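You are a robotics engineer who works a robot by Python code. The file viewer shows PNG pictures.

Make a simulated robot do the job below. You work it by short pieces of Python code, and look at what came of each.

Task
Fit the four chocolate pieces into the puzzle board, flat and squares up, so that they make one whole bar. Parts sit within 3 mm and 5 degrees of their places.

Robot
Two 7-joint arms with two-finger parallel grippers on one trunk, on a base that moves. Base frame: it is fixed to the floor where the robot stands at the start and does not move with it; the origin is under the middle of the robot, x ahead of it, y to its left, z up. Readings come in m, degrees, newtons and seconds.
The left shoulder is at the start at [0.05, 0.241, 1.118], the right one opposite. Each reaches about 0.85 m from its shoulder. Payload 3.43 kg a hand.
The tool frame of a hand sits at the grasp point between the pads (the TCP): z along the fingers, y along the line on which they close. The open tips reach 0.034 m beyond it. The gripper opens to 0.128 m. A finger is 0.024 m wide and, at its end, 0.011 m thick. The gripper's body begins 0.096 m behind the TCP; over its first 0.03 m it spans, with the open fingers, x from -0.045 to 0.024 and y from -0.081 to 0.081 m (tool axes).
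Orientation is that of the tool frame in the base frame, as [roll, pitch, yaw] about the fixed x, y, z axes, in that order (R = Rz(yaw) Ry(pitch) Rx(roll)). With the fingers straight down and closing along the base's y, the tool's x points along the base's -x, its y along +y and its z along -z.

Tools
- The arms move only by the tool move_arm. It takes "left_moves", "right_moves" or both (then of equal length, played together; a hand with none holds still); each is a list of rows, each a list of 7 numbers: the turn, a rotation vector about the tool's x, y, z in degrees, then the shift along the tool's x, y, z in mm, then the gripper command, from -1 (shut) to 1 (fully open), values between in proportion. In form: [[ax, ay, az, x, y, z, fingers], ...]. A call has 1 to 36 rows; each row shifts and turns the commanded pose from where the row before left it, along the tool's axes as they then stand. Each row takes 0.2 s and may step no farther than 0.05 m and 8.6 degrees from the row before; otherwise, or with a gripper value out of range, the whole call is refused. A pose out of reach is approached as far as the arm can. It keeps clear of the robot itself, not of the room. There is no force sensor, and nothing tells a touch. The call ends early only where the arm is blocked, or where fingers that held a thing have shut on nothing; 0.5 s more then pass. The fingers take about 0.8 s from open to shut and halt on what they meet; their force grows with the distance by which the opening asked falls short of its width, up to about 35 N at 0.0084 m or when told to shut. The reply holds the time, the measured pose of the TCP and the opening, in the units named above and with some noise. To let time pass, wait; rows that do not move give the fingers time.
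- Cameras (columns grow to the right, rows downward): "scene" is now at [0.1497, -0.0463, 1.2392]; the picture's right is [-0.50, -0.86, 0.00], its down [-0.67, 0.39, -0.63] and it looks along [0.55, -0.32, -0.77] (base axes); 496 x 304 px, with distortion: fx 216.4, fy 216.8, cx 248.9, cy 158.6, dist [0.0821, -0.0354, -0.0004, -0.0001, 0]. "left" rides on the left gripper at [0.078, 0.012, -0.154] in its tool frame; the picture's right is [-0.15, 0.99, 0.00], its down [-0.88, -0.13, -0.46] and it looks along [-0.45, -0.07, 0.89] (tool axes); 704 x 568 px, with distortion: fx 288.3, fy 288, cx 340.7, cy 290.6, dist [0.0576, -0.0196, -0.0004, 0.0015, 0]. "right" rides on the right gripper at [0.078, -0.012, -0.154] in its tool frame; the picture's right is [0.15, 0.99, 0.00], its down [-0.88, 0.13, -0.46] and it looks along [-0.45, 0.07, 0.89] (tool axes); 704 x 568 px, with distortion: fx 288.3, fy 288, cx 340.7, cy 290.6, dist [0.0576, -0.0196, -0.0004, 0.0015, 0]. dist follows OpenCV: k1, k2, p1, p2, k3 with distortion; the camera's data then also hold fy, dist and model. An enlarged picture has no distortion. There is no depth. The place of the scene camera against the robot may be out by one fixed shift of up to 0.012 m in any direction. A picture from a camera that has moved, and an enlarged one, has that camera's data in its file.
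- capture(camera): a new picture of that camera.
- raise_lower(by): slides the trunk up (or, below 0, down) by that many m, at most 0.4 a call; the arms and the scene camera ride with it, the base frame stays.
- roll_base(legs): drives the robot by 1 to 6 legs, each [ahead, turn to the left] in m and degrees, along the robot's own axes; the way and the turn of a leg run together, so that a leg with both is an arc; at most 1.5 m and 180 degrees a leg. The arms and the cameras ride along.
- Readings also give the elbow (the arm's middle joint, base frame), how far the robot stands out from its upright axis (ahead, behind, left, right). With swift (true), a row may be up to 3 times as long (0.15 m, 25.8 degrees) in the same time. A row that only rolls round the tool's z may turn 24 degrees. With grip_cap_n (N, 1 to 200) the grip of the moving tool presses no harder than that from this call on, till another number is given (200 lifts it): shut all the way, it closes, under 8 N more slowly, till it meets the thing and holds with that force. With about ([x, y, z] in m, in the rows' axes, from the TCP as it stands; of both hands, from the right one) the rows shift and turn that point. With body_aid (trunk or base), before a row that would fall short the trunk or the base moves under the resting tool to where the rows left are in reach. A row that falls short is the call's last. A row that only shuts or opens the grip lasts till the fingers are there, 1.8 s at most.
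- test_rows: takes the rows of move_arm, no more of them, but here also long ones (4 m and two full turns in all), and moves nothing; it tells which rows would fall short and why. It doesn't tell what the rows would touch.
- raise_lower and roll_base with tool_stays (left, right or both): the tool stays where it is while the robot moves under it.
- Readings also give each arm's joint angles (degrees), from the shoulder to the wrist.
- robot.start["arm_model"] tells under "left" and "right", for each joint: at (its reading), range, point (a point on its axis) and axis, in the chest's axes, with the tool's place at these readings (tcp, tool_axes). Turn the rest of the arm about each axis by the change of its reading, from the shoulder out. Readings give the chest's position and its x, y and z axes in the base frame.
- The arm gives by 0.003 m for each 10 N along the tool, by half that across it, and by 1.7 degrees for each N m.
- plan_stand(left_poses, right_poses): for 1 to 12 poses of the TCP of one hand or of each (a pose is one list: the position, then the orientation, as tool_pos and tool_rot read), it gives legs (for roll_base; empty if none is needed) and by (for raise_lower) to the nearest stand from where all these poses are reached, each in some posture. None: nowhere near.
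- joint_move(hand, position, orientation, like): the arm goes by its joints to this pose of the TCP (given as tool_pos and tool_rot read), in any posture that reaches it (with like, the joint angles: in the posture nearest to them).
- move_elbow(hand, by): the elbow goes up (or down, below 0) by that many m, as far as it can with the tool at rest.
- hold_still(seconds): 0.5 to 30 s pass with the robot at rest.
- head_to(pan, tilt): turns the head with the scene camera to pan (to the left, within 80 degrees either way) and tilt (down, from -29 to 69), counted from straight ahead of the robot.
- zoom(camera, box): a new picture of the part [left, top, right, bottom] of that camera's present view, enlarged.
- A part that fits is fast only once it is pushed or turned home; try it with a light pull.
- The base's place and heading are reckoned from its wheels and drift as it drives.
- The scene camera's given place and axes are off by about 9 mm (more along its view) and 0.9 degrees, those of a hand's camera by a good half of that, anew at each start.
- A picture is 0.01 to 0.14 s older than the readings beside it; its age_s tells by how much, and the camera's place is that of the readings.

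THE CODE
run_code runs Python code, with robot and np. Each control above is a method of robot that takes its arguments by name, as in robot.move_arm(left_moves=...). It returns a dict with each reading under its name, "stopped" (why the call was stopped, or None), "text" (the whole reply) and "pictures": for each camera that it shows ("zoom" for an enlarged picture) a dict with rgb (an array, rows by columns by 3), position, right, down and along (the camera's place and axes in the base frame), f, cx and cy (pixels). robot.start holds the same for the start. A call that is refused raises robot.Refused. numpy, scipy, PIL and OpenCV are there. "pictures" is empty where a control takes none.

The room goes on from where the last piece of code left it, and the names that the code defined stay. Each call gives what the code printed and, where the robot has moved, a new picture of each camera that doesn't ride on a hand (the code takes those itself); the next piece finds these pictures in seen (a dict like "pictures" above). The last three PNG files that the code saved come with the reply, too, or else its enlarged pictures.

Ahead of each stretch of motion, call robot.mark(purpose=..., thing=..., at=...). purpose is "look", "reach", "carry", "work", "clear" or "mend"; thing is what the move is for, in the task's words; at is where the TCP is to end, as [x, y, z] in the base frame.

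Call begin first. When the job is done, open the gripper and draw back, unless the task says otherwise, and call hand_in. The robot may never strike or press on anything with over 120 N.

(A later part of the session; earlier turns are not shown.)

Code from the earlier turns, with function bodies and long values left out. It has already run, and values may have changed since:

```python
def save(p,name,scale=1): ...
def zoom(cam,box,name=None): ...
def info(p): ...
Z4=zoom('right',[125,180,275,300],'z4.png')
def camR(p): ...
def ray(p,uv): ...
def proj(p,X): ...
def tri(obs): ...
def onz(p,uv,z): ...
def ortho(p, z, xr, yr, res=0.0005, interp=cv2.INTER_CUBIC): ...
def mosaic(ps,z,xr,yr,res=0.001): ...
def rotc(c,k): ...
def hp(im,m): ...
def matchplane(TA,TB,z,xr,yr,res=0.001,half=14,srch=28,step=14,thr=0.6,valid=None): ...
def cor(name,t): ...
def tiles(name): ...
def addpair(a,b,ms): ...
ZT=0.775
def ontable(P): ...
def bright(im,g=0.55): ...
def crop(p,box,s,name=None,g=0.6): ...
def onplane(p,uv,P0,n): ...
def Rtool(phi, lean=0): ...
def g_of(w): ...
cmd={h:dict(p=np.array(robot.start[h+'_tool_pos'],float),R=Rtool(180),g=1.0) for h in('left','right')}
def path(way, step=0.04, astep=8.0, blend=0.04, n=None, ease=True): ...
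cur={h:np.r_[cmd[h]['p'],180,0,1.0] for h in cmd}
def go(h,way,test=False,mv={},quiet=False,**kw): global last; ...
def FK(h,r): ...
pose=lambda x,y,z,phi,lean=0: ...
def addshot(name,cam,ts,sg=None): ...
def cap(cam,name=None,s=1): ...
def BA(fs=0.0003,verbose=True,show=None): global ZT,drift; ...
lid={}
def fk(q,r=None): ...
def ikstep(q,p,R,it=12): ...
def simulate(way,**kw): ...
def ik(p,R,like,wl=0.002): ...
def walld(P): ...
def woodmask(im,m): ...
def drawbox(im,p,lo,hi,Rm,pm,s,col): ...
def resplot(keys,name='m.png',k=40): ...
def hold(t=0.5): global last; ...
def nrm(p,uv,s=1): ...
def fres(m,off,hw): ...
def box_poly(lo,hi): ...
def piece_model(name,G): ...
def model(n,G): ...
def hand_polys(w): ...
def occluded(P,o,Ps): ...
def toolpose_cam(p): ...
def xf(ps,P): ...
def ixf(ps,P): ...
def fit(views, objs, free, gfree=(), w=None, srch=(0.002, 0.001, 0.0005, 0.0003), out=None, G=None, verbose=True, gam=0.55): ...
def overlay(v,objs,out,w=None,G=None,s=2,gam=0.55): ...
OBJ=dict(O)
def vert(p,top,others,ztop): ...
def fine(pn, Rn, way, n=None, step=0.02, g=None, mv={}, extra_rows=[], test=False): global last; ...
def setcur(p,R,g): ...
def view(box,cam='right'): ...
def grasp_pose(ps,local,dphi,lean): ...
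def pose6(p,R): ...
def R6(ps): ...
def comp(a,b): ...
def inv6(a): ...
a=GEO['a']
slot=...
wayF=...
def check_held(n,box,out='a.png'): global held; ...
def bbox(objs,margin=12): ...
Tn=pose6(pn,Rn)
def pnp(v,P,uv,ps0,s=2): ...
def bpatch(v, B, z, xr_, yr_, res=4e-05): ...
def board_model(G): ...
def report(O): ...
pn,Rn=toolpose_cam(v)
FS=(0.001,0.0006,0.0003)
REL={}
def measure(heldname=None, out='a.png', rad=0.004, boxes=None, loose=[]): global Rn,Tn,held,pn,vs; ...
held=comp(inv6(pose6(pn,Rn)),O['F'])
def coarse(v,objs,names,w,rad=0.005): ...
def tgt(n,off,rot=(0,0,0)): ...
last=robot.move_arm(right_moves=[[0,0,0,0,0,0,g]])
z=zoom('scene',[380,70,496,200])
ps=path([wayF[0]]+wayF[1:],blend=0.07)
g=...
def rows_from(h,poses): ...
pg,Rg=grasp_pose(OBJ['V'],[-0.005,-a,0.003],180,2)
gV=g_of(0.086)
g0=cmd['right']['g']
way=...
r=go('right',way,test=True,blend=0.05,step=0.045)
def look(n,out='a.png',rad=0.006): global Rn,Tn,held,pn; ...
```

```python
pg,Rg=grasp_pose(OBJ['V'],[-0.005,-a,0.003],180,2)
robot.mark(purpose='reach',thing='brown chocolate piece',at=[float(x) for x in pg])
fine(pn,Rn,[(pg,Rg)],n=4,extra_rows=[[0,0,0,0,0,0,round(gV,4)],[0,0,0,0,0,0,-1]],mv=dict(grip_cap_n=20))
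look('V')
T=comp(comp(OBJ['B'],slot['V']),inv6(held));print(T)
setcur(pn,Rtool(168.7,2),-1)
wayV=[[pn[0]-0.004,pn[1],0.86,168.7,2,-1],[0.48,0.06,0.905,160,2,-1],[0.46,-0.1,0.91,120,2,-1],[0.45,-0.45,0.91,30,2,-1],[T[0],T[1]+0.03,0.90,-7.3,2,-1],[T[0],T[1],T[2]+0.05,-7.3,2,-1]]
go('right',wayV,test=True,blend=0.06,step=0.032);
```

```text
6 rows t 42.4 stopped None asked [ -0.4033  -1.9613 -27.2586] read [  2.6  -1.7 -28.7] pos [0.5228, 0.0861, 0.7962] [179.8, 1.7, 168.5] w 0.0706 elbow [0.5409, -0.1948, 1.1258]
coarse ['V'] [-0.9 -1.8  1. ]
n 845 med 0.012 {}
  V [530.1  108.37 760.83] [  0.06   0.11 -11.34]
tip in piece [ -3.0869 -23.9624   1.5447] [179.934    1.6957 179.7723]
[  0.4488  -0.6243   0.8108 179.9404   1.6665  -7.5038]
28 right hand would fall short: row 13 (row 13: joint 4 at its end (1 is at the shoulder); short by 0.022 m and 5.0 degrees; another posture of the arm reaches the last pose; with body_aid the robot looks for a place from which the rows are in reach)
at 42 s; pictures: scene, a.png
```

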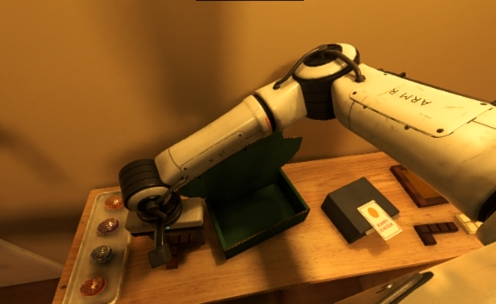

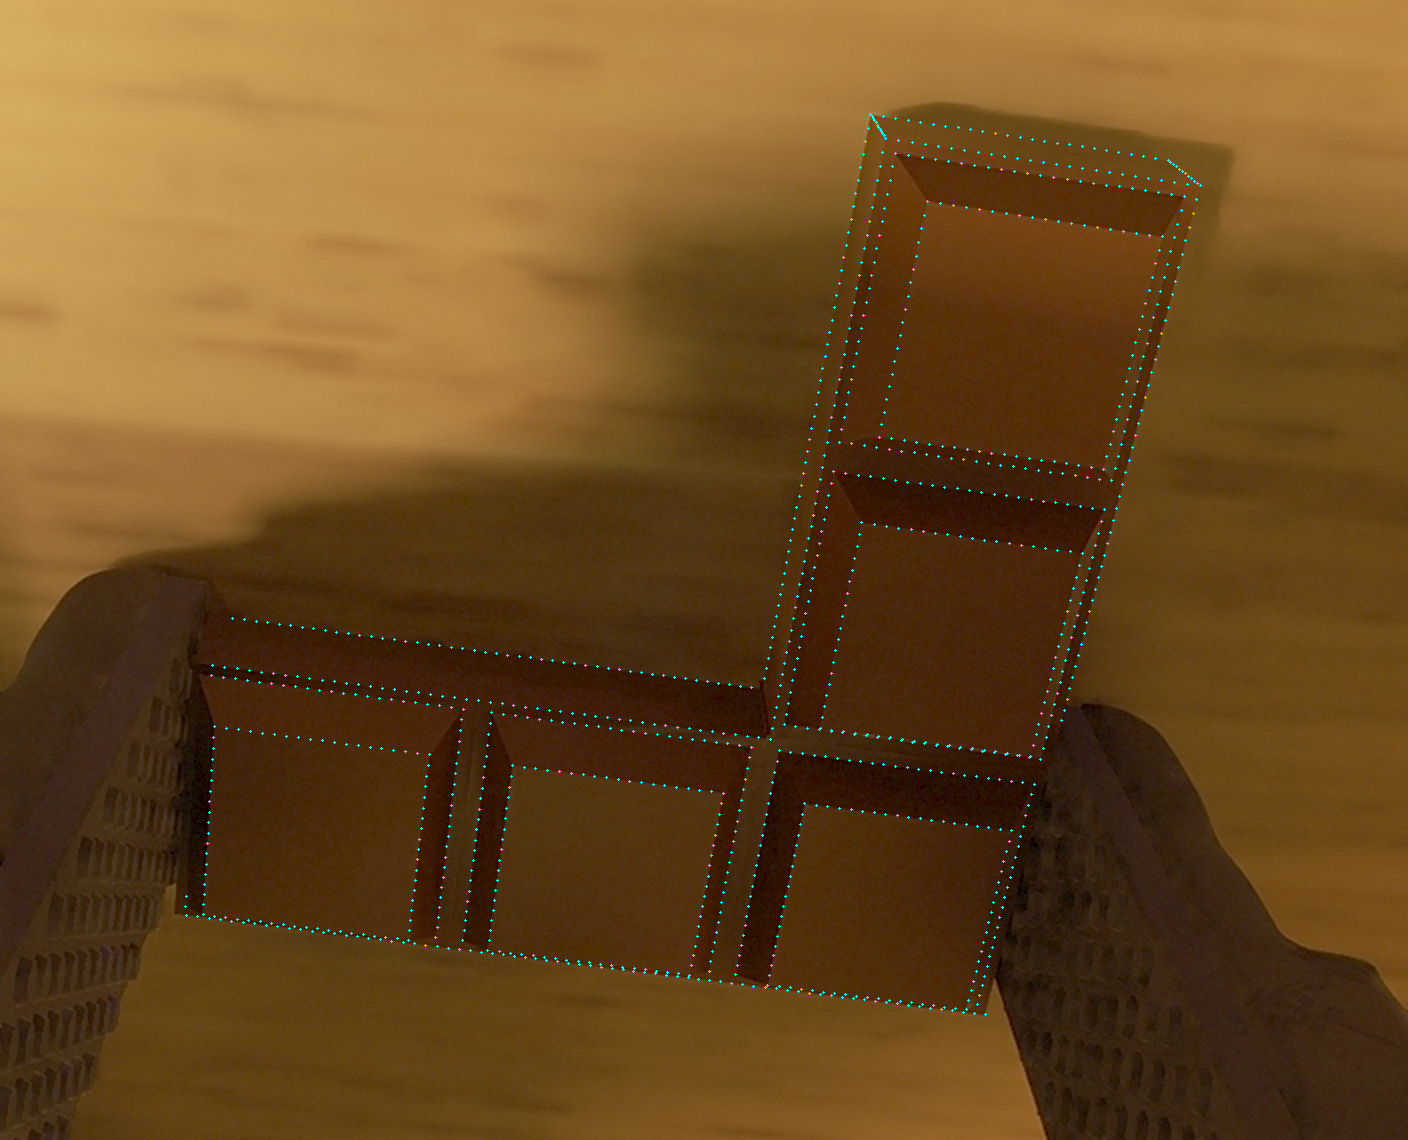

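```python
wayV=[[pn[0]-0.004,pn[1],0.87,168.7,2,-1],[0.487,0.06,0.908,163,2,-1],[0.497,-0.12,0.91,122,2,-1],[0.505,-0.28,0.91,80,2,-1],[0.475,-0.48,0.91,27,2,-1],[T[0],T[1]+0.02,0.895,-7.3,1.8,-1],[T[0],T[1],T[2]+0.05,-7.3,1.8,-1]]
r=go('right',wayV,test=True,blend=0.06,step=0.032)
if 'every row' in r['text']:
    robot.mark(purpose='carry',thing='brown chocolate piece',at=[float(x) for x in T[:3]])
    go('right',wayV,blend=0.06,step=0.032)
    cap('right','r.png')
    if not last['stopped']: O=measure('V',rad=0.005)
```

```text
29 every row is in reach
29 rows; t 48.7 stopped None pos [0.4501, -0.6263, 0.8572] err mm [ 1.3418 -2.0059 -3.573 ] rot err [ 0.1983 -0.0251  0.1937] w 0.0706
  joints [95.6, 114.6, -111.6, 83.4, -90.5, 75.1, -11.7] elbow [0.1931, -0.5162, 1.1791] chest [0.1437, 0.0142, 1.1976] [0.1387, 0.0178, 11.6]
coarse ['B', 'F'] [ 0.3 -0.2  0. ]
coarse ['V'] [0. 0. 0.]
n 2918 med 0.013 {}
  B [ 483.84 -604.84  775.4 ] [ 0.05 -0.15 -7.1 ]
  F [ 514.01 -656.73  775.59] [  0.14  -0.2  -97.29]
  V [ 442.25 -651.14  821.7 ] [ -0.32   0.05 173.14]
F off mm [0.27 0.51 0.03] rot [-0.25  0.01 -0.19] z [ 0.1  0.   0.   0.  -0.1]
V off mm [ 0.66 -2.77 46.47] rot [0.27 0.1  0.23] z [46.4 46.5 46.7 46.4 46.3]
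slip [-0.01 -0.01 -0.01] [-0.02  0.01  0.01] tip in piece [ -3.08 -23.95   1.54]
at 49 s; pictures: scene, r.png, a.png
```

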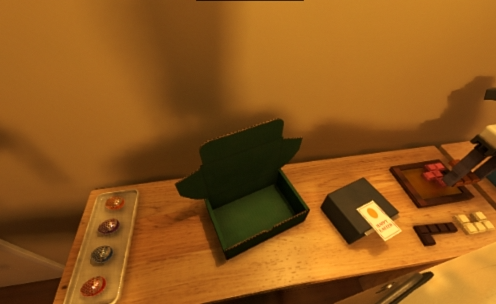

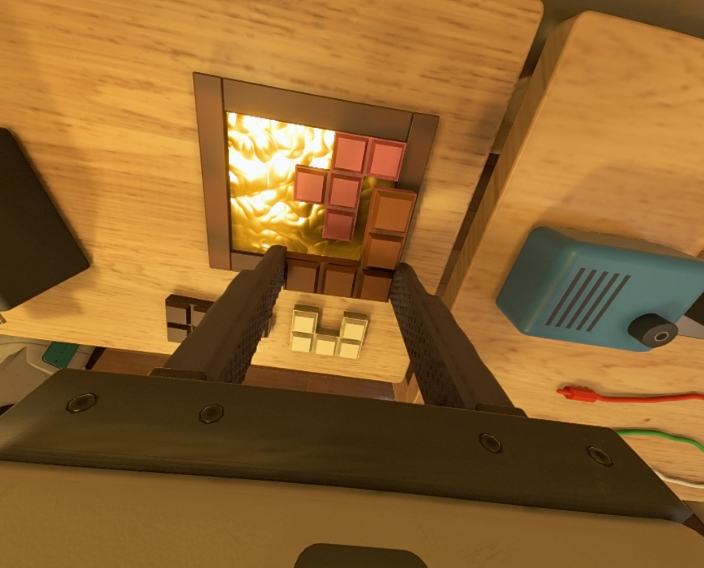

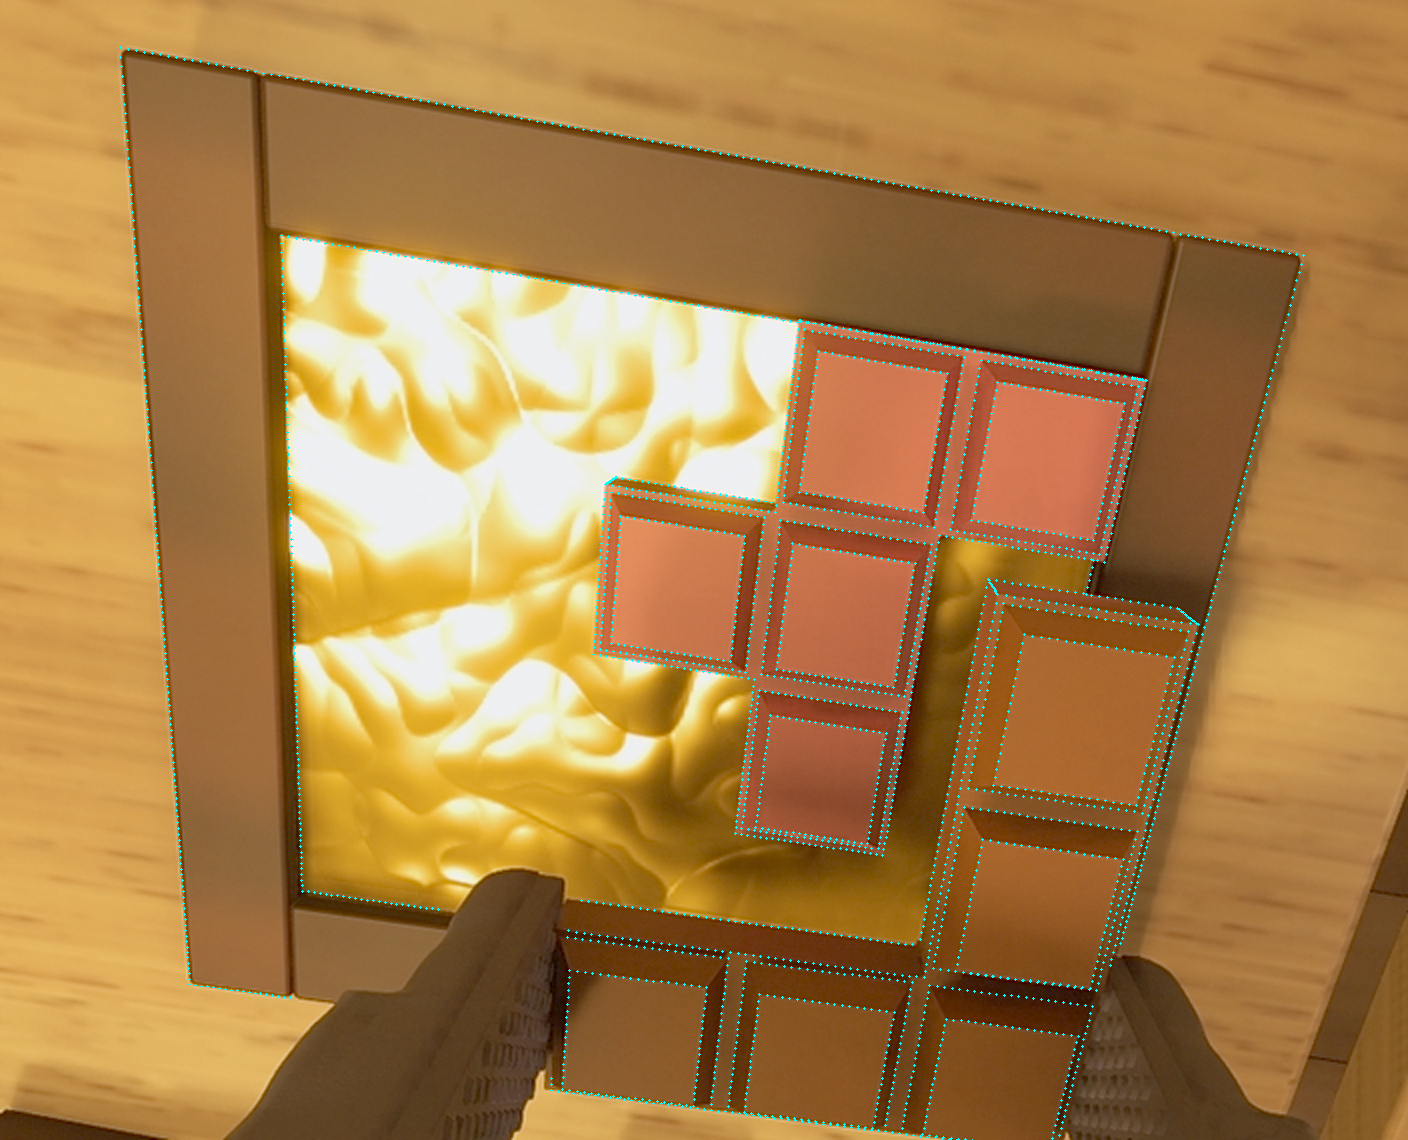

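```python
Z=[0,0,0,0,0,0,-1]
way=[tgt('V',(-1.2,-1.4,8.5))]
robot.mark(purpose='carry',thing='brown chocolate piece',at=[float(x) for x in way[-1][0]])
fine(pn,Rn,way,n=5,extra_rows=[Z]*3)
O=measure('V')
```

```text
8 rows t 50.3 stopped None asked [ -1.5744   1.8232 -38.0392] read [ -2.2   4.1 -37.5] pos [0.4479, -0.6222, 0.8197] [179.8, 2.1, -7.6] w 0.0706 elbow [0.2022, -0.5181, 1.1809]
coarse ['B', 'F'] [-1.7 -0.2 -1. ]
coarse ['V'] [0. 0. 0.]
n 2842 med 0.014 {}
  B [ 482.16 -605.05  774.29] [-0.1   0.17 -7.19]
  F [ 512.29 -657.07  774.4 ] [ -0.11  -0.13 -97.37]
  V [ 438.58 -647.12  782.9 ] [  0.07  -0.32 172.59]
F off mm [0.31 0.43 0.1 ] rot [-0.03 -0.06 -0.18] z [0.1 0.1 0.1 0.1 0.1]
V off mm [-1.78  0.95  8.39] rot [ 0.04  0.15 -0.22] z [8.4 8.4 8.4 8.4 8.3]
slip [-0.01 -0.01  0.01] [ 0.02  0.   -0.01] tip in piece [ -3.07 -23.94   1.54]
at 50 s; pictures: scene, a.png
```

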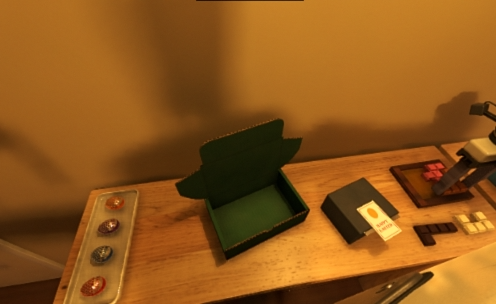

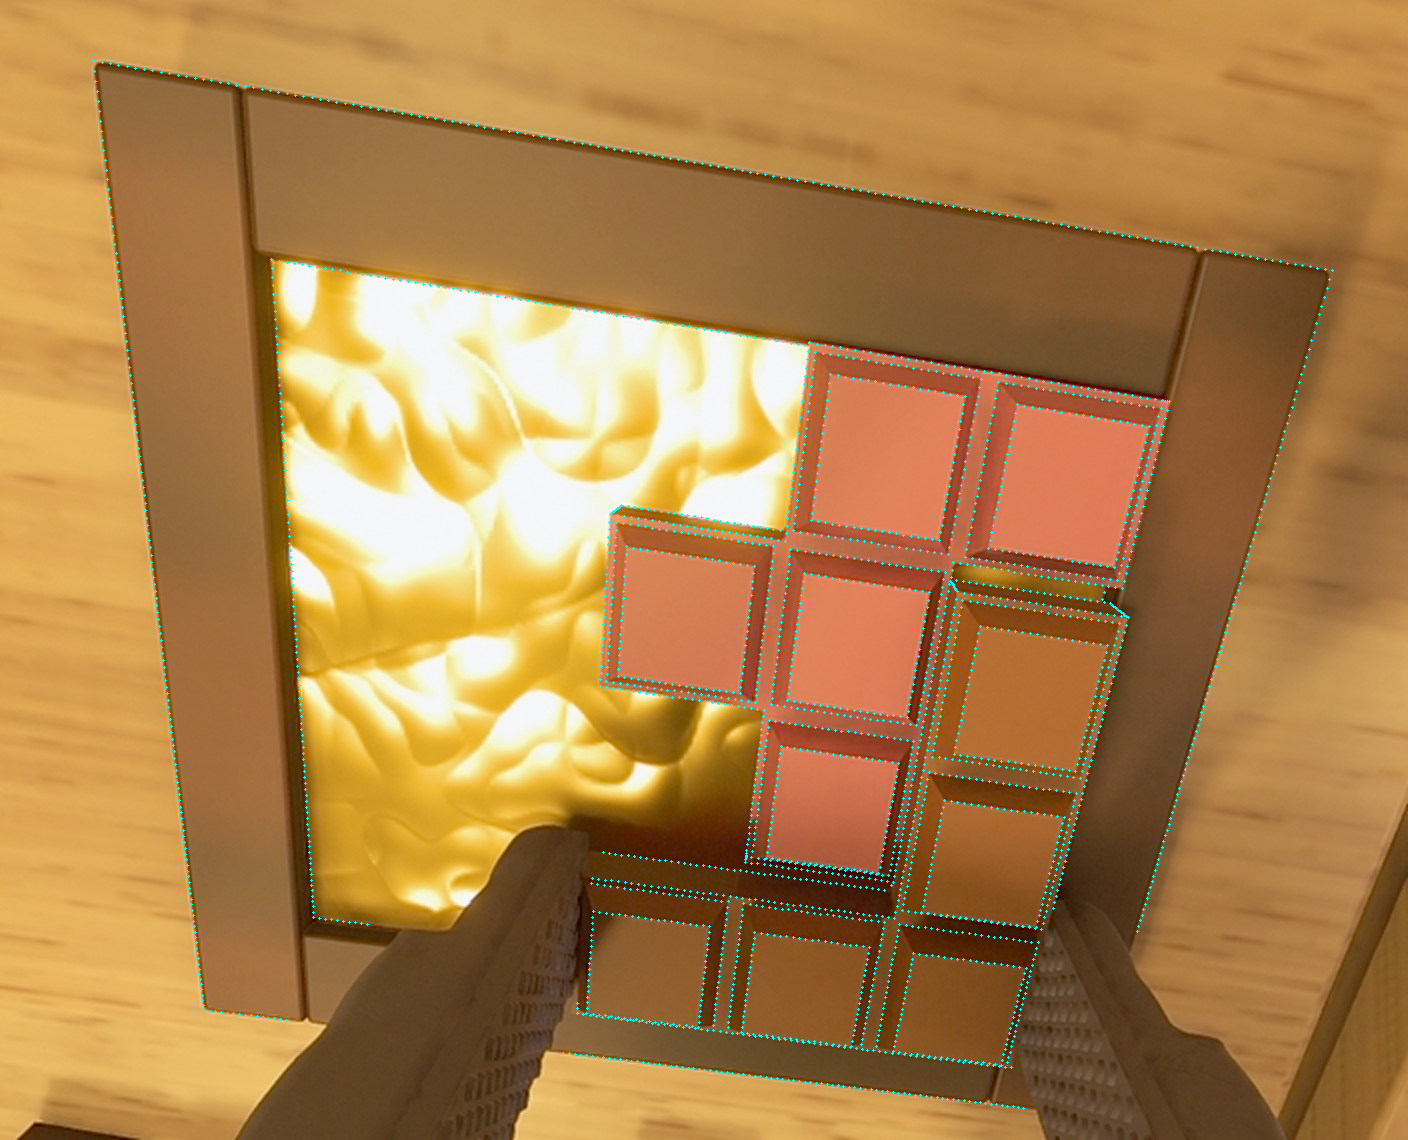

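```python
way=[tgt('V',(0.25,0.45,7.3))]
fine(pn,Rn,way,n=1,extra_rows=[Z]*3)
O=measure('V',out=None);save(np.zeros((8,8,3),np.uint8),'n.png')
```

```text
4 rows t 51.2 stopped None asked [ 1.8224 -0.7532 -1.1234] read [ 1.4 -0.1 -2. ] pos [0.4493, -0.6223, 0.8177] [179.8, 1.5, -7.1] w 0.0706 elbow [0.2022, -0.5181, 1.1809]
coarse ['B', 'F'] [ 1.6  0.5 -1. ]
coarse ['V'] [0. 0. 0.]
n 2788 med 0.014 {}
  B [ 483.83 -604.66  773.54] [-0.22  0.13 -7.23]
  F [ 513.95 -656.68  773.81] [ -0.03  -0.27 -97.37]
  V [ 442.64 -647.37  781.15] [  0.28   0.23 173.09]
F off mm [0.32 0.44 0.11] rot [-0.05 -0.1  -0.14] z [0.2 0.1 0.1 0.1 0.1]
V off mm [0.57 0.71 7.43] rot [-0.06 -0.36  0.32] z [7.4 7.3 7.3 7.5 7.7]
slip [ 0.01  0.01 -0.03] [-0.01 -0.02 -0.01] tip in piece [ -3.08 -23.95   1.57]
at 51 s; pictures: scene, n.png
```

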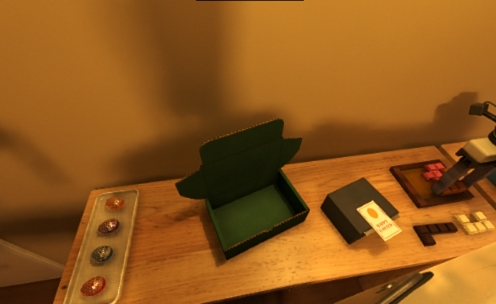

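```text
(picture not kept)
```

```python
way=[tgt('V',(0.5,0.6,4.5),(0,-0.3,0.25))]
fine(pn,Rn,way,n=2,extra_rows=[Z]*2)
O=measure('V',out=None);save(np.zeros((8,8,3),np.uint8),'n.png')
```

```text
4 rows t 52.1 stopped None asked [-0.0471 -0.1374 -2.9054] read [-0.6 -1.1 -2.9] pos [0.4487, -0.6234, 0.8148] [179.8, 1.5, -7.1] w 0.0706 elbow [0.2039, -0.5185, 1.1798]
coarse ['B', 'F'] [-1.8 -0.3  1. ]
coarse ['V'] [0. 0. 0.]
n 2802 med 0.015 {}
  B [ 481.9  -605.09  774.26] [ 0.01  0.07 -7.32]
  F [ 511.94 -657.15  774.37] [ -0.02  -0.07 -97.46]
  V [ 439.35 -647.48  778.72] [  0.05   0.22 172.98]
F off mm [0.33 0.45 0.12] rot [-0.08 -0.05 -0.14] z [0.2 0.1 0.1 0.1 0.1]
V off mm [-0.72  0.82  4.48] rot [-0.06 -0.3   0.3 ] z [4.4 4.4 4.4 4.5 4.7]
slip [-0.02 -0.01  0.03] [-0.01 -0.02 -0.  ] tip in piece [ -3.06 -23.94   1.53]
at 52 s; pictures: scene, n.png
```

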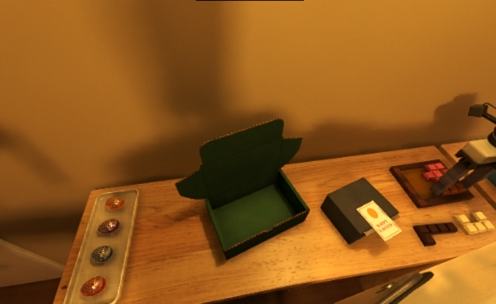

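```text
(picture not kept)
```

```python
robot.mark(purpose='clear',thing='brown chocolate piece',at=[float(x) for x in pn])
g=round(g_of(0.086),4);last=robot.move_arm(right_moves=[[0,0,0,0.6,0,0,-1],[0,0,0,0,0,0,g]]);cmd['right']['g']=g;print(last['stopped'],last['right_gripper_width'],last['time'])
REL['V']=slot['V']+[0,0.0007,0,0,0,0]
O=measure(loose=['V'])
v=view([130,270,420,400]);save(bright(v['rgb']),'b.png')
```

```text
None 0.0856 52.8
coarse ['B', 'F', 'V'] [0. 0. 0.]
coarse ['V'] [-0.7  0.3  0. ]
n 2737 med 0.015 {}
  B [ 481.97 -605.08  774.45] [-0.03  0.07 -7.31]
  F [ 512.02 -657.14  774.58] [ -0.04  -0.09 -97.45]
  V [ 439.37 -647.52  774.59] [  0.06  -0.03 172.83]
F off mm [0.32 0.44 0.11] rot [-0.06 -0.03 -0.14] z [0.1 0.1 0.1 0.1 0.1]
V off mm [-0.74  0.73  0.07] rot [-0.03 -0.05  0.14] z [0.1 0.1 0.  0.1 0.1]
at 53 s; pictures: scene, a.png, b.png
```

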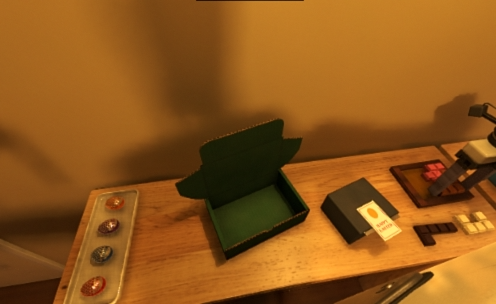

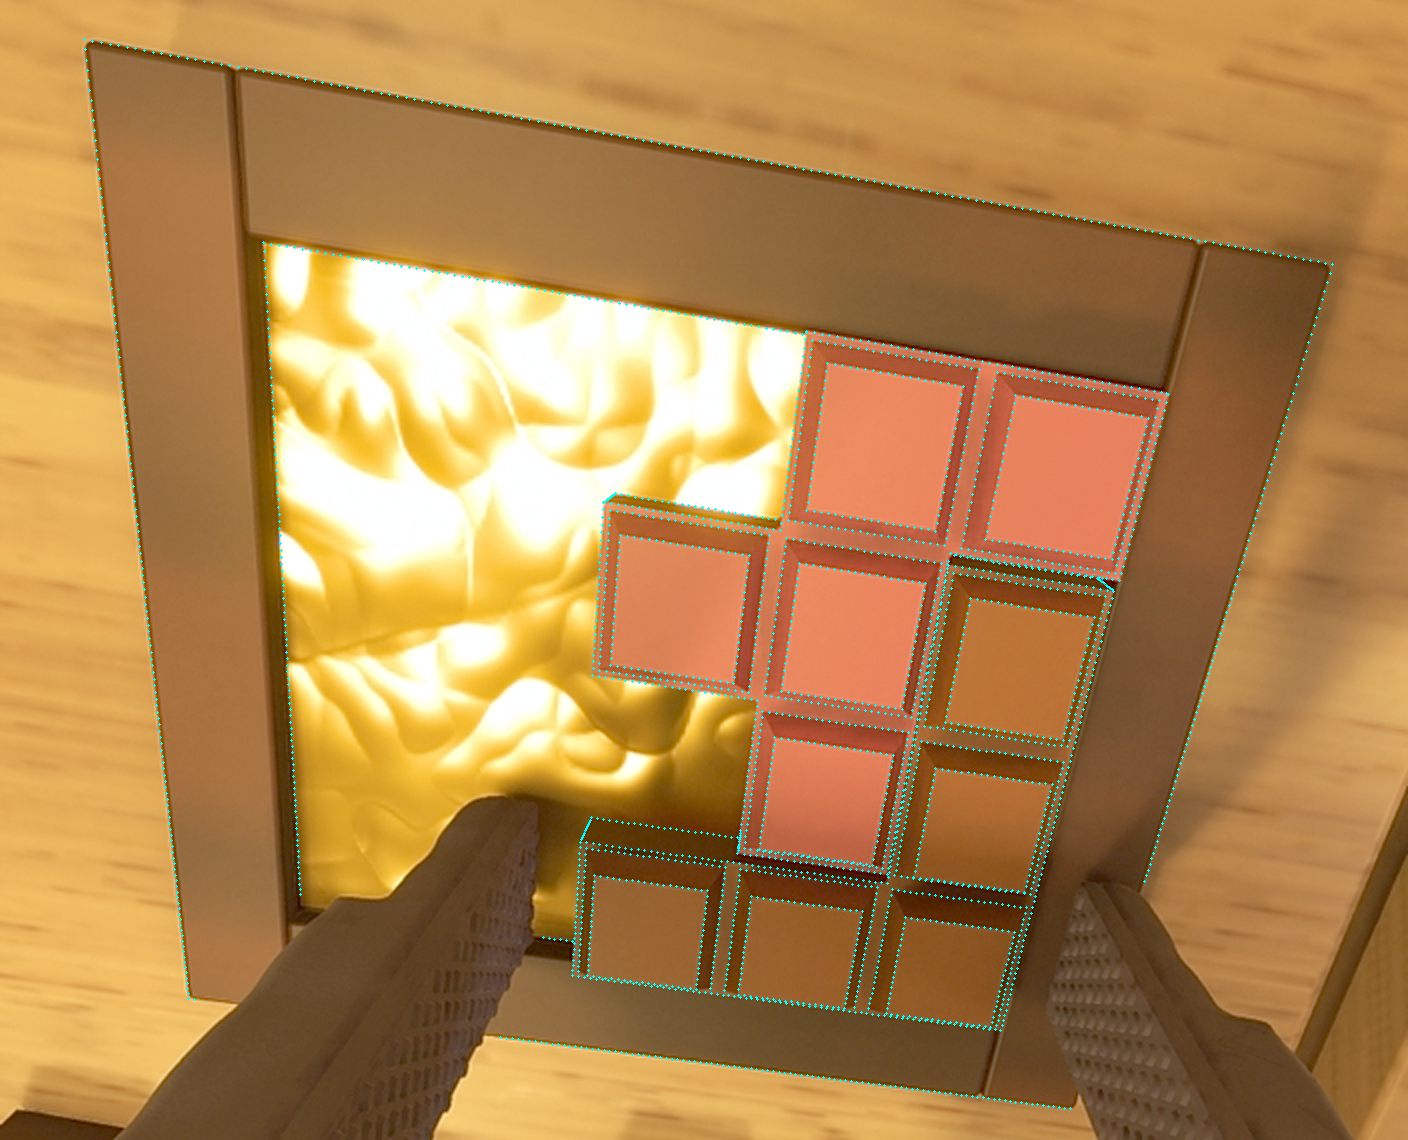

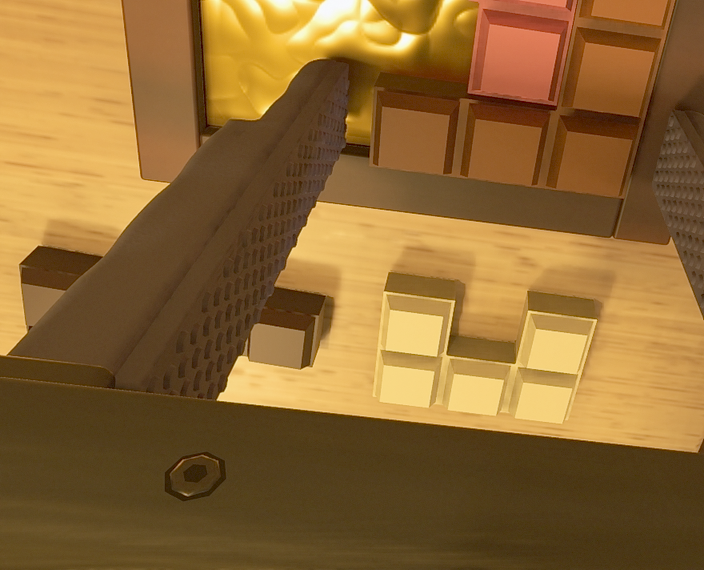

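```python
zt=OBJ['B'][2]-0.012
c0=onz(v,(413,332),zt+0.016);c1=onz(v,(557,349),zt+0.016);yaw=np.degrees(np.arctan2(*(c0-c1)[[1,0]]))-90
O=coarse(v,{'U':[c0[0],c0[1],zt,0,0,yaw]},['U'],0.0856,0.003);O,_=fit([v],O,{'U':[0,1,2,5]},w=0.0856,srch=FS);OBJ.update(O)
v4=cor('R0',Z4);c0=onz(v4,(582,305),ZT+0.016);c1=onz(v4,(380,238),ZT+0.016);yaw=np.degrees(np.arctan2(*(c0-c1)[[1,0]]))-90
O=coarse(v4,{'L':[c0[0],c0[1],ZT,0,0,yaw]},['L'],0.128,0.003);O,_=fit([v4],O,{'L':[0,1,2,5]},w=0.128,srch=FS)
O=coarse(v,O,['L'],0.0856,0.004);OBJ.update(O)
overlay(v,{n:OBJ[n] for n in 'UL'},'a.png',0.0856)
print('L end in U frame',ixf(OBJ['U'],xf(OBJ['L'],np.array([[a/2,-3.5*a,0],[-a/2,-3.5*a,0]])))*1000)
pg,Rg=grasp_pose(OBJ['U'],[-a-0.0035,-a,0.004],0,0);gU=round(g_of(0.079),4);phU=OBJ['U'][5]
setcur(pn,Rtool(-7.2,1.5),g)
way=[[pn[0],pn[1],0.85,-7.2,1.5,g],[pg[0],pg[1],0.85,phU,0,gU],[pg[0],pg[1],pg[2]+0.022,phU,0,gU]]
go('right',way,test=True,blend=0.02,step=0.04);print(pg)
```

```text
coarse ['U'] [-2.5  0.3 -2. ]
n 357 med 0.027 {}
  U [ 368.2  -594.83  760.49] [ 0.    0.   -8.48]
coarse ['L'] [ 0.1  0.2 -1. ]
n 434 med 0.023 {}
  L [ 376.66 -477.84  758.77] [  0.     0.   -11.46]
coarse ['L'] [-0.1 -0.2  2. ]
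L end in U frame [[ -1.3302  31.881    0.2734]
 [-25.4038  33.1355   0.2734]]
7 every row is in reach
[ 0.3373 -0.6146  0.7985]
at 53 s; pictures: scene, a.png
```

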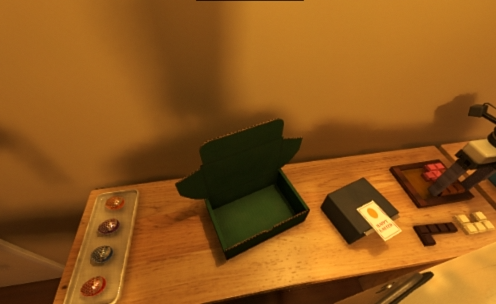

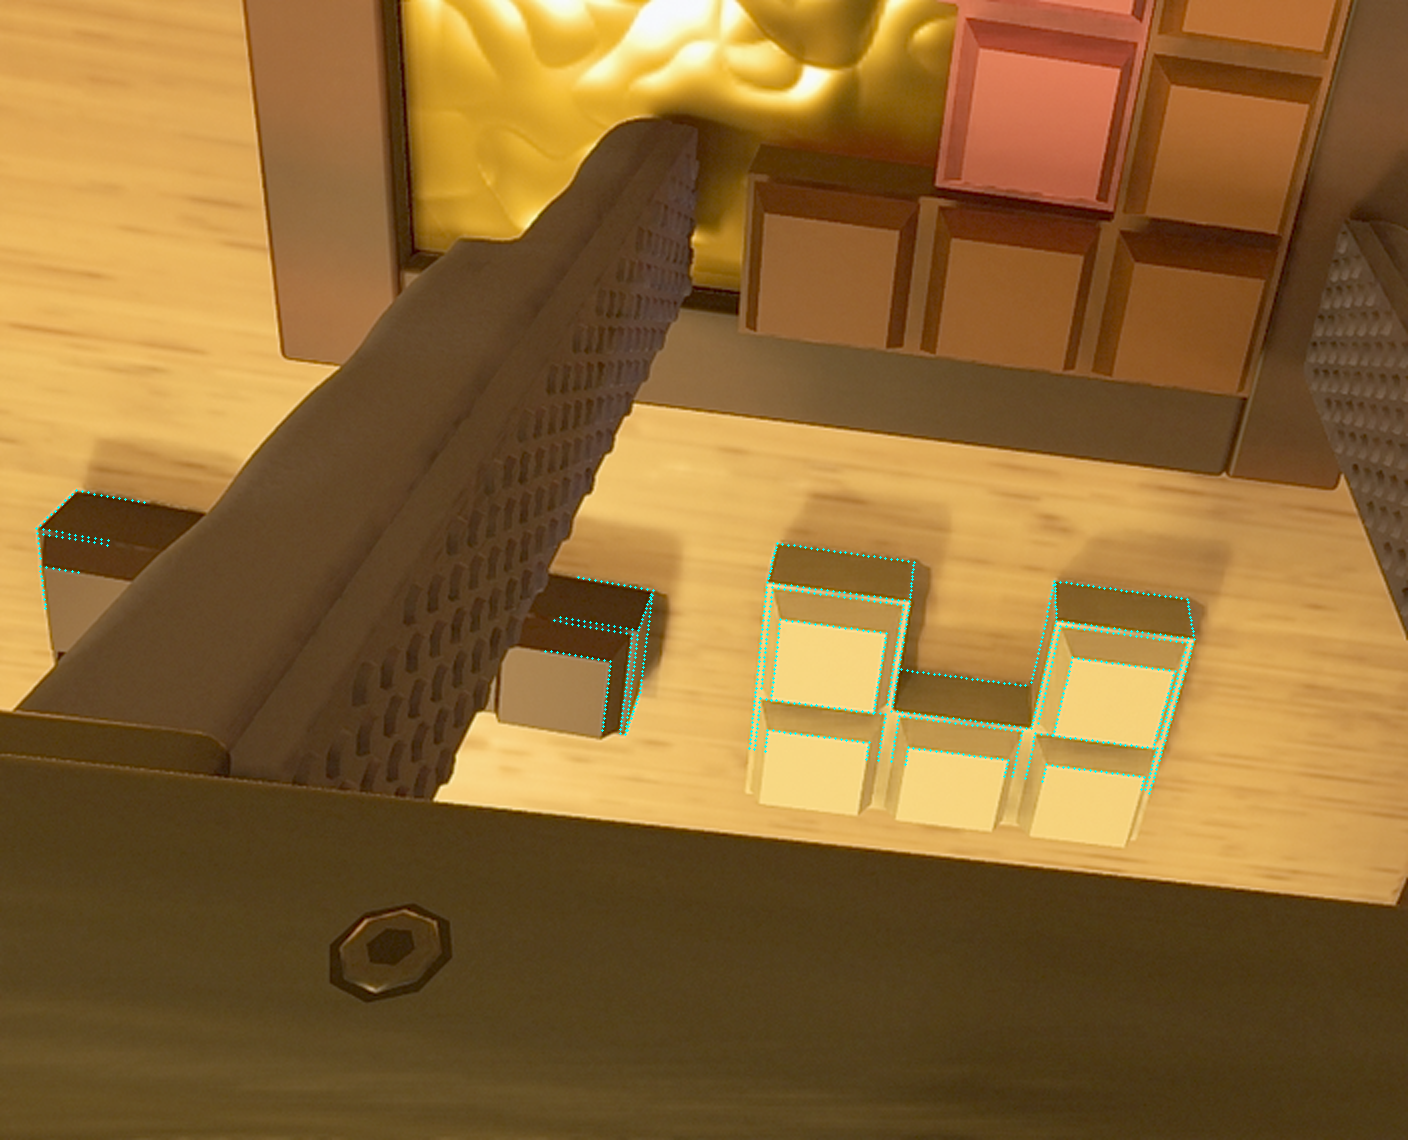

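```python
gU=round(g_of(0.0805),4)
way=[[pn[0],pn[1],0.85,-7.2,1.5,g],[pg[0],pg[1],0.85,phU,0,gU],[pg[0],pg[1],pg[2]+0.022,phU,0,gU]]
robot.mark(purpose='reach',thing='white chocolate piece',at=[float(x) for x in pg])
poses=path([cur['right']]+way,blend=0.02,step=0.035)
poses=[(p,R,g if i<2 else gU) for i,(p,R,_) in enumerate(poses)]
last=robot.move_arm(right_moves=rows_from('right',poses)+[[0,0,0,0,0,0,gU]]*3);setcur(*poses[-1]);print(last['stopped'],last['right_tool_pos'],last['right_gripper_width'],last['right_joint angles'])
look('U')
```

```text
None [0.3403, -0.6138, 0.8214] 0.0806 [93.2, 133.0, -116.0, 96.0, -95.0, 66.9, -14.9]
coarse ['U'] [0. 0. 0.]
n 987 med 0.012 {}
  U [ 368.33 -594.88  760.69] [-0.1   0.02 -8.32]
tip in piece [-27.2617 -22.8273  27.1319] [-179.8293    0.1217   -0.3   ]
at 55 s; pictures: scene, a.png
```

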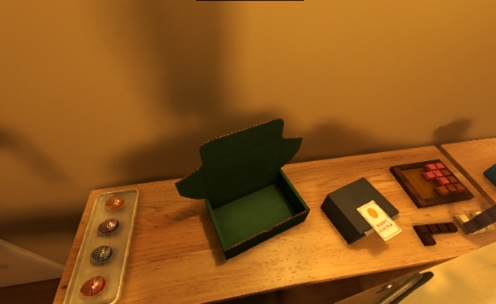

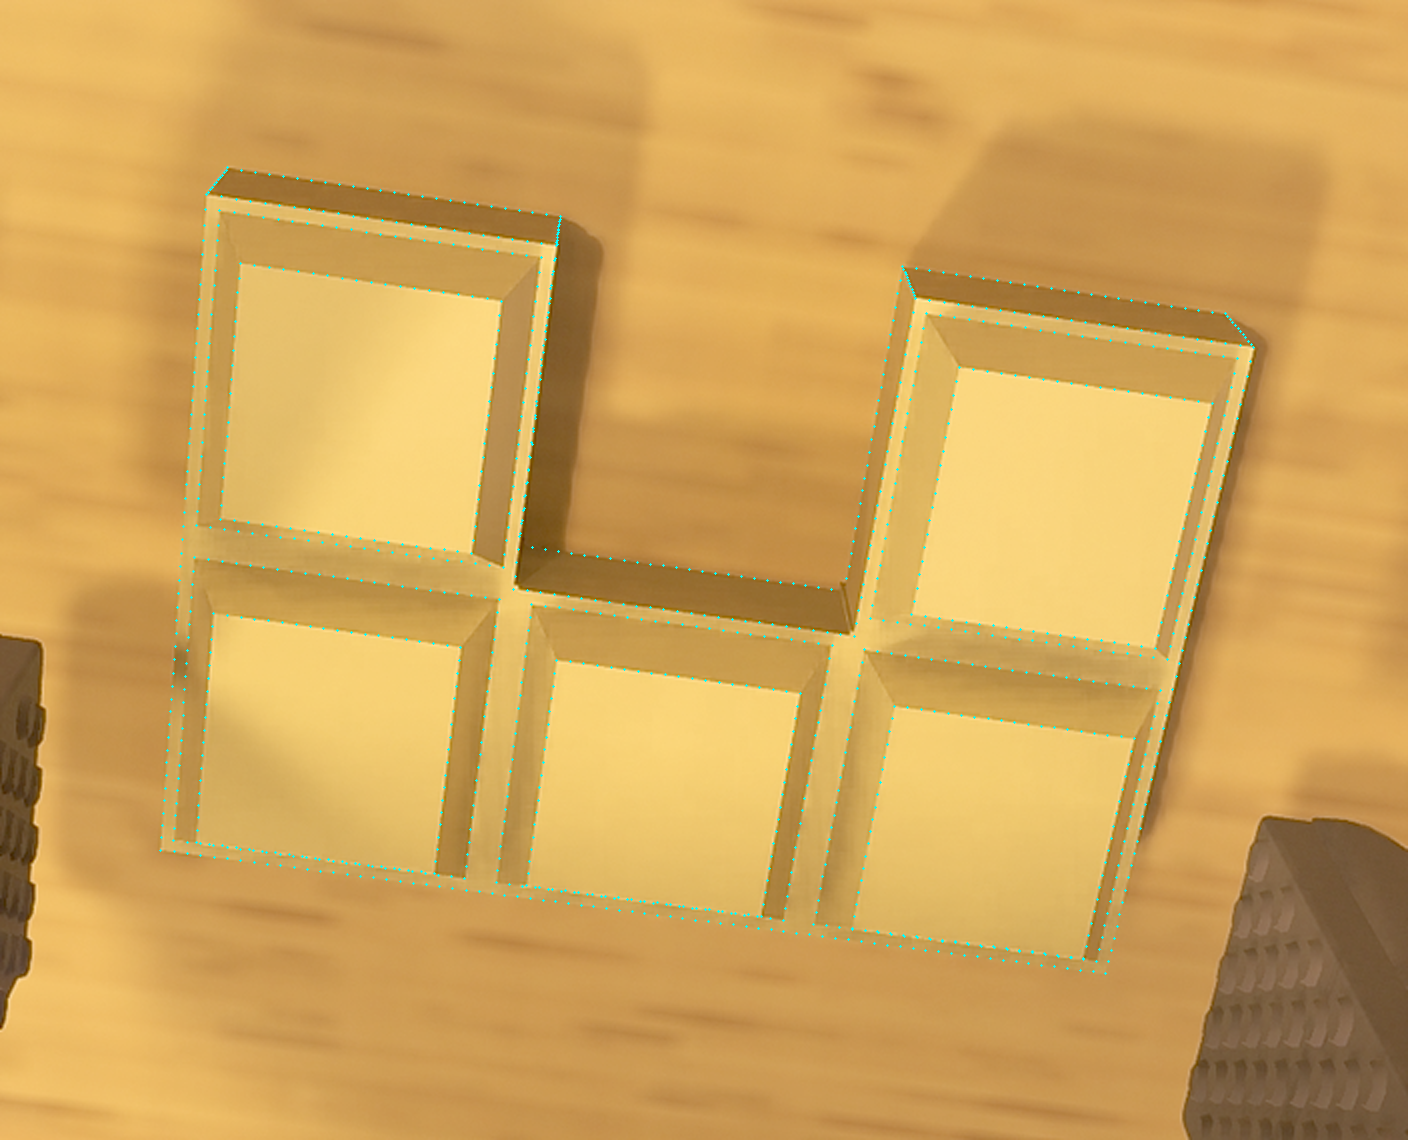

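```python
pg,Rg=grasp_pose(OBJ['U'],[-a-0.004,-a,0.004],0,0)
robot.mark(purpose='reach',thing='white chocolate piece',at=[float(x) for x in pg])
fine(pn,Rn,[(pg,Rg)],n=4,extra_rows=[[0,0,0,0,0,0,gU],Z],mv=dict(grip_cap_n=20))
look('U')
p_,R_=tgt('U',(0.35,2.5,19));print(p_,R_.as_euler('xyz',degrees=True))
setcur(pn,Rtool(-8.35,0),-1);ph=OBJ['B'][5]-90.1
wayU=[[pn[0],pn[1],0.858,-8.35,0,-1],[p_[0],p_[1],0.862,ph,0,-1],[*p_,ph,0,-1]]
go('right',wayU,test=True,blend=0.018,step=0.028);
```

```text
6 rows t 57.5 stopped None asked [ -1.0897  -1.0715 -23.1293] read [ -2.2  -0.5 -22.4] pos [0.3381, -0.6143, 0.799] [179.7, 0.3, -8.3] w 0.0706 elbow [0.1041, -0.4909, 1.1732]
coarse ['U'] [ 1.2 -0.3 -1. ]
n 967 med 0.011 {}
  U [ 369.4  -595.09  759.58] [-0.1   0.04 -8.34]
tip in piece [-28.7614 -24.1884   4.6569] [179.7574   0.1963  -0.0089]
[ 0.4984 -0.5757  0.8321] [179.6827   0.1655 -97.3163]
16 every row is in reach
at 58 s; pictures: scene, a.png
```

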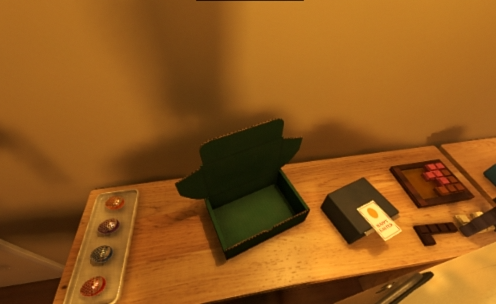

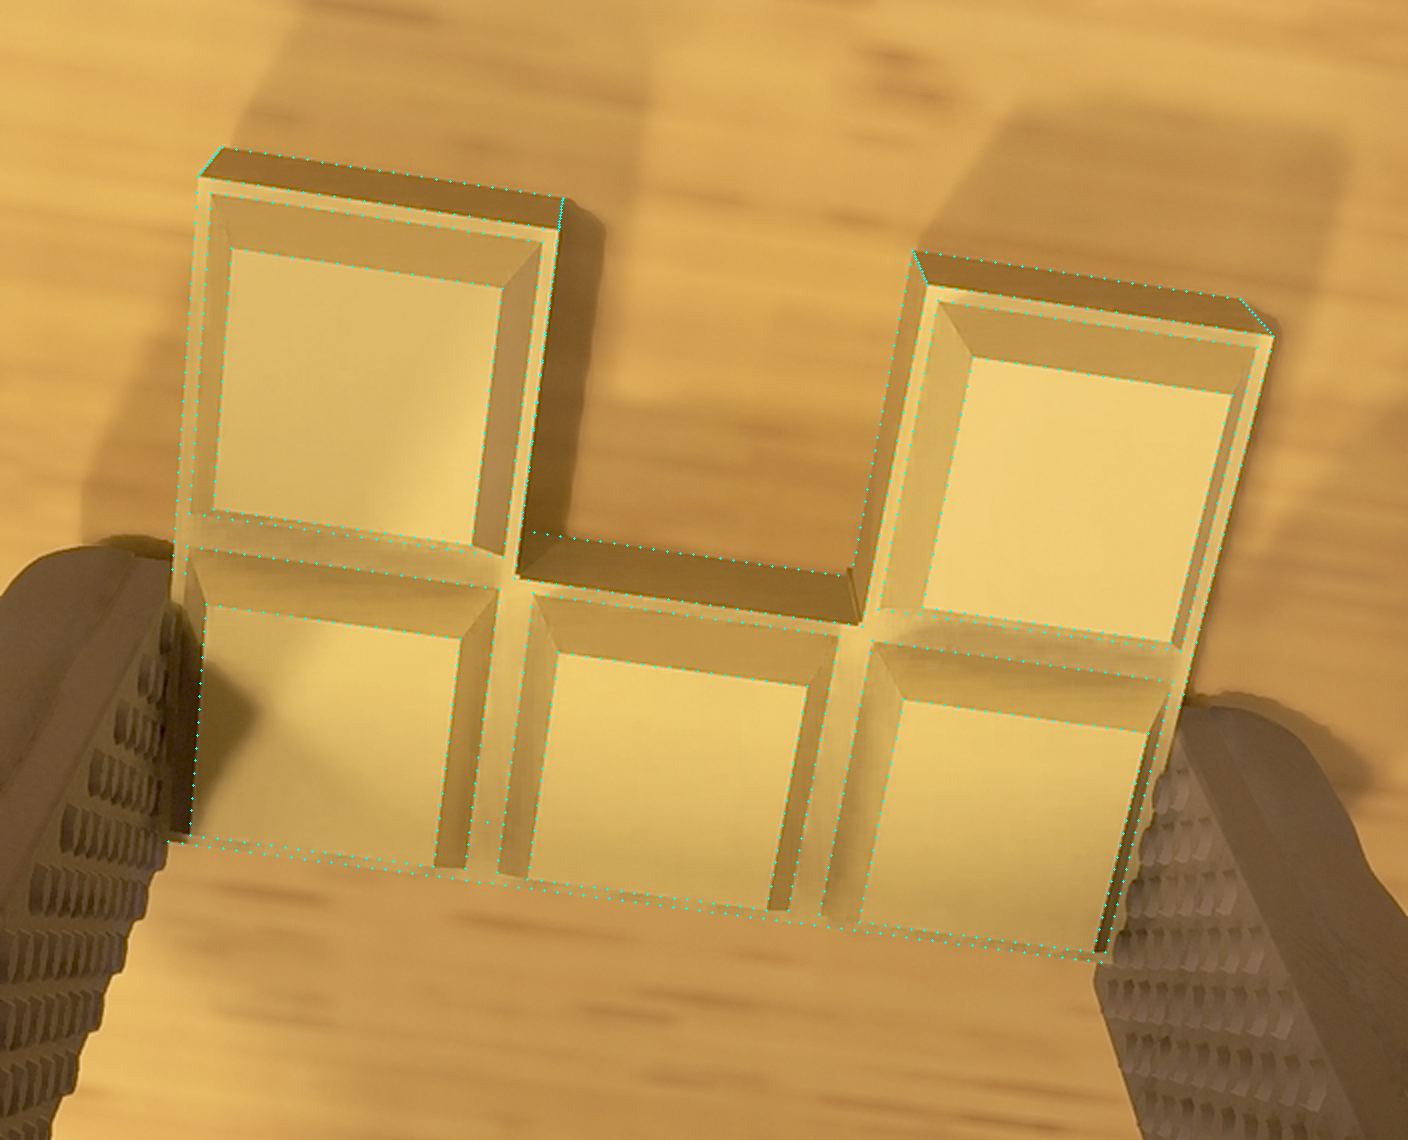

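```python
robot.mark(purpose='carry',thing='white chocolate piece',at=[float(x) for x in p_])
wayU[-1][2]+=0.001
poses=path([cur['right']]+wayU,blend=0.018,step=0.028)
last=robot.move_arm(right_moves=rows_from('right',poses)+[Z]*3);setcur(*poses[-1]);print(last['stopped'],last['right_tool_pos'],last['right_gripper_width'],last['right_joint angles'])
O=measure('U',rad=0.005)
```

```text
None [0.4993, -0.5759, 0.833] 0.0706 [95.6, 108.2, -117.1, 88.5, -91.4, 68.3, 90.2]
coarse ['B', 'F', 'V'] [0.5 0.3 0. ]
coarse ['U'] [0. 0. 0.]
n 4422 med 0.014 {}
  B [ 482.23 -604.99  774.04] [ 0.06  0.17 -7.19]
  F [ 512.62 -656.84  773.98] [ -0.17  -0.12 -97.32]
  V [ 439.91 -647.39  774.15] [  0.1   -0.21 172.97]
  U [ 518.32 -607.95  794.26] [  0.17  -0.4  -97.3 ]
F off mm [0.53 0.62 0.02] rot [-0.18  0.   -0.12] z [ 0.1  0.   0.   0.  -0.1]
V off mm [-0.56  0.89 -0.  ] rot [-0.17  0.04  0.16] z [ 0.1 -0.  -0.1  0.   0. ]
U off mm [-0.01  1.65 20.06] rot [-0.47 -0.34 -0.11] z [20.3 20.  20.1 20.  19.8]
slip [0.03 0.03 0.07] [ 0.03 -0.05  0.01] tip in piece [-28.79 -24.21   4.63]
at 61 s; pictures: scene, a.png
```

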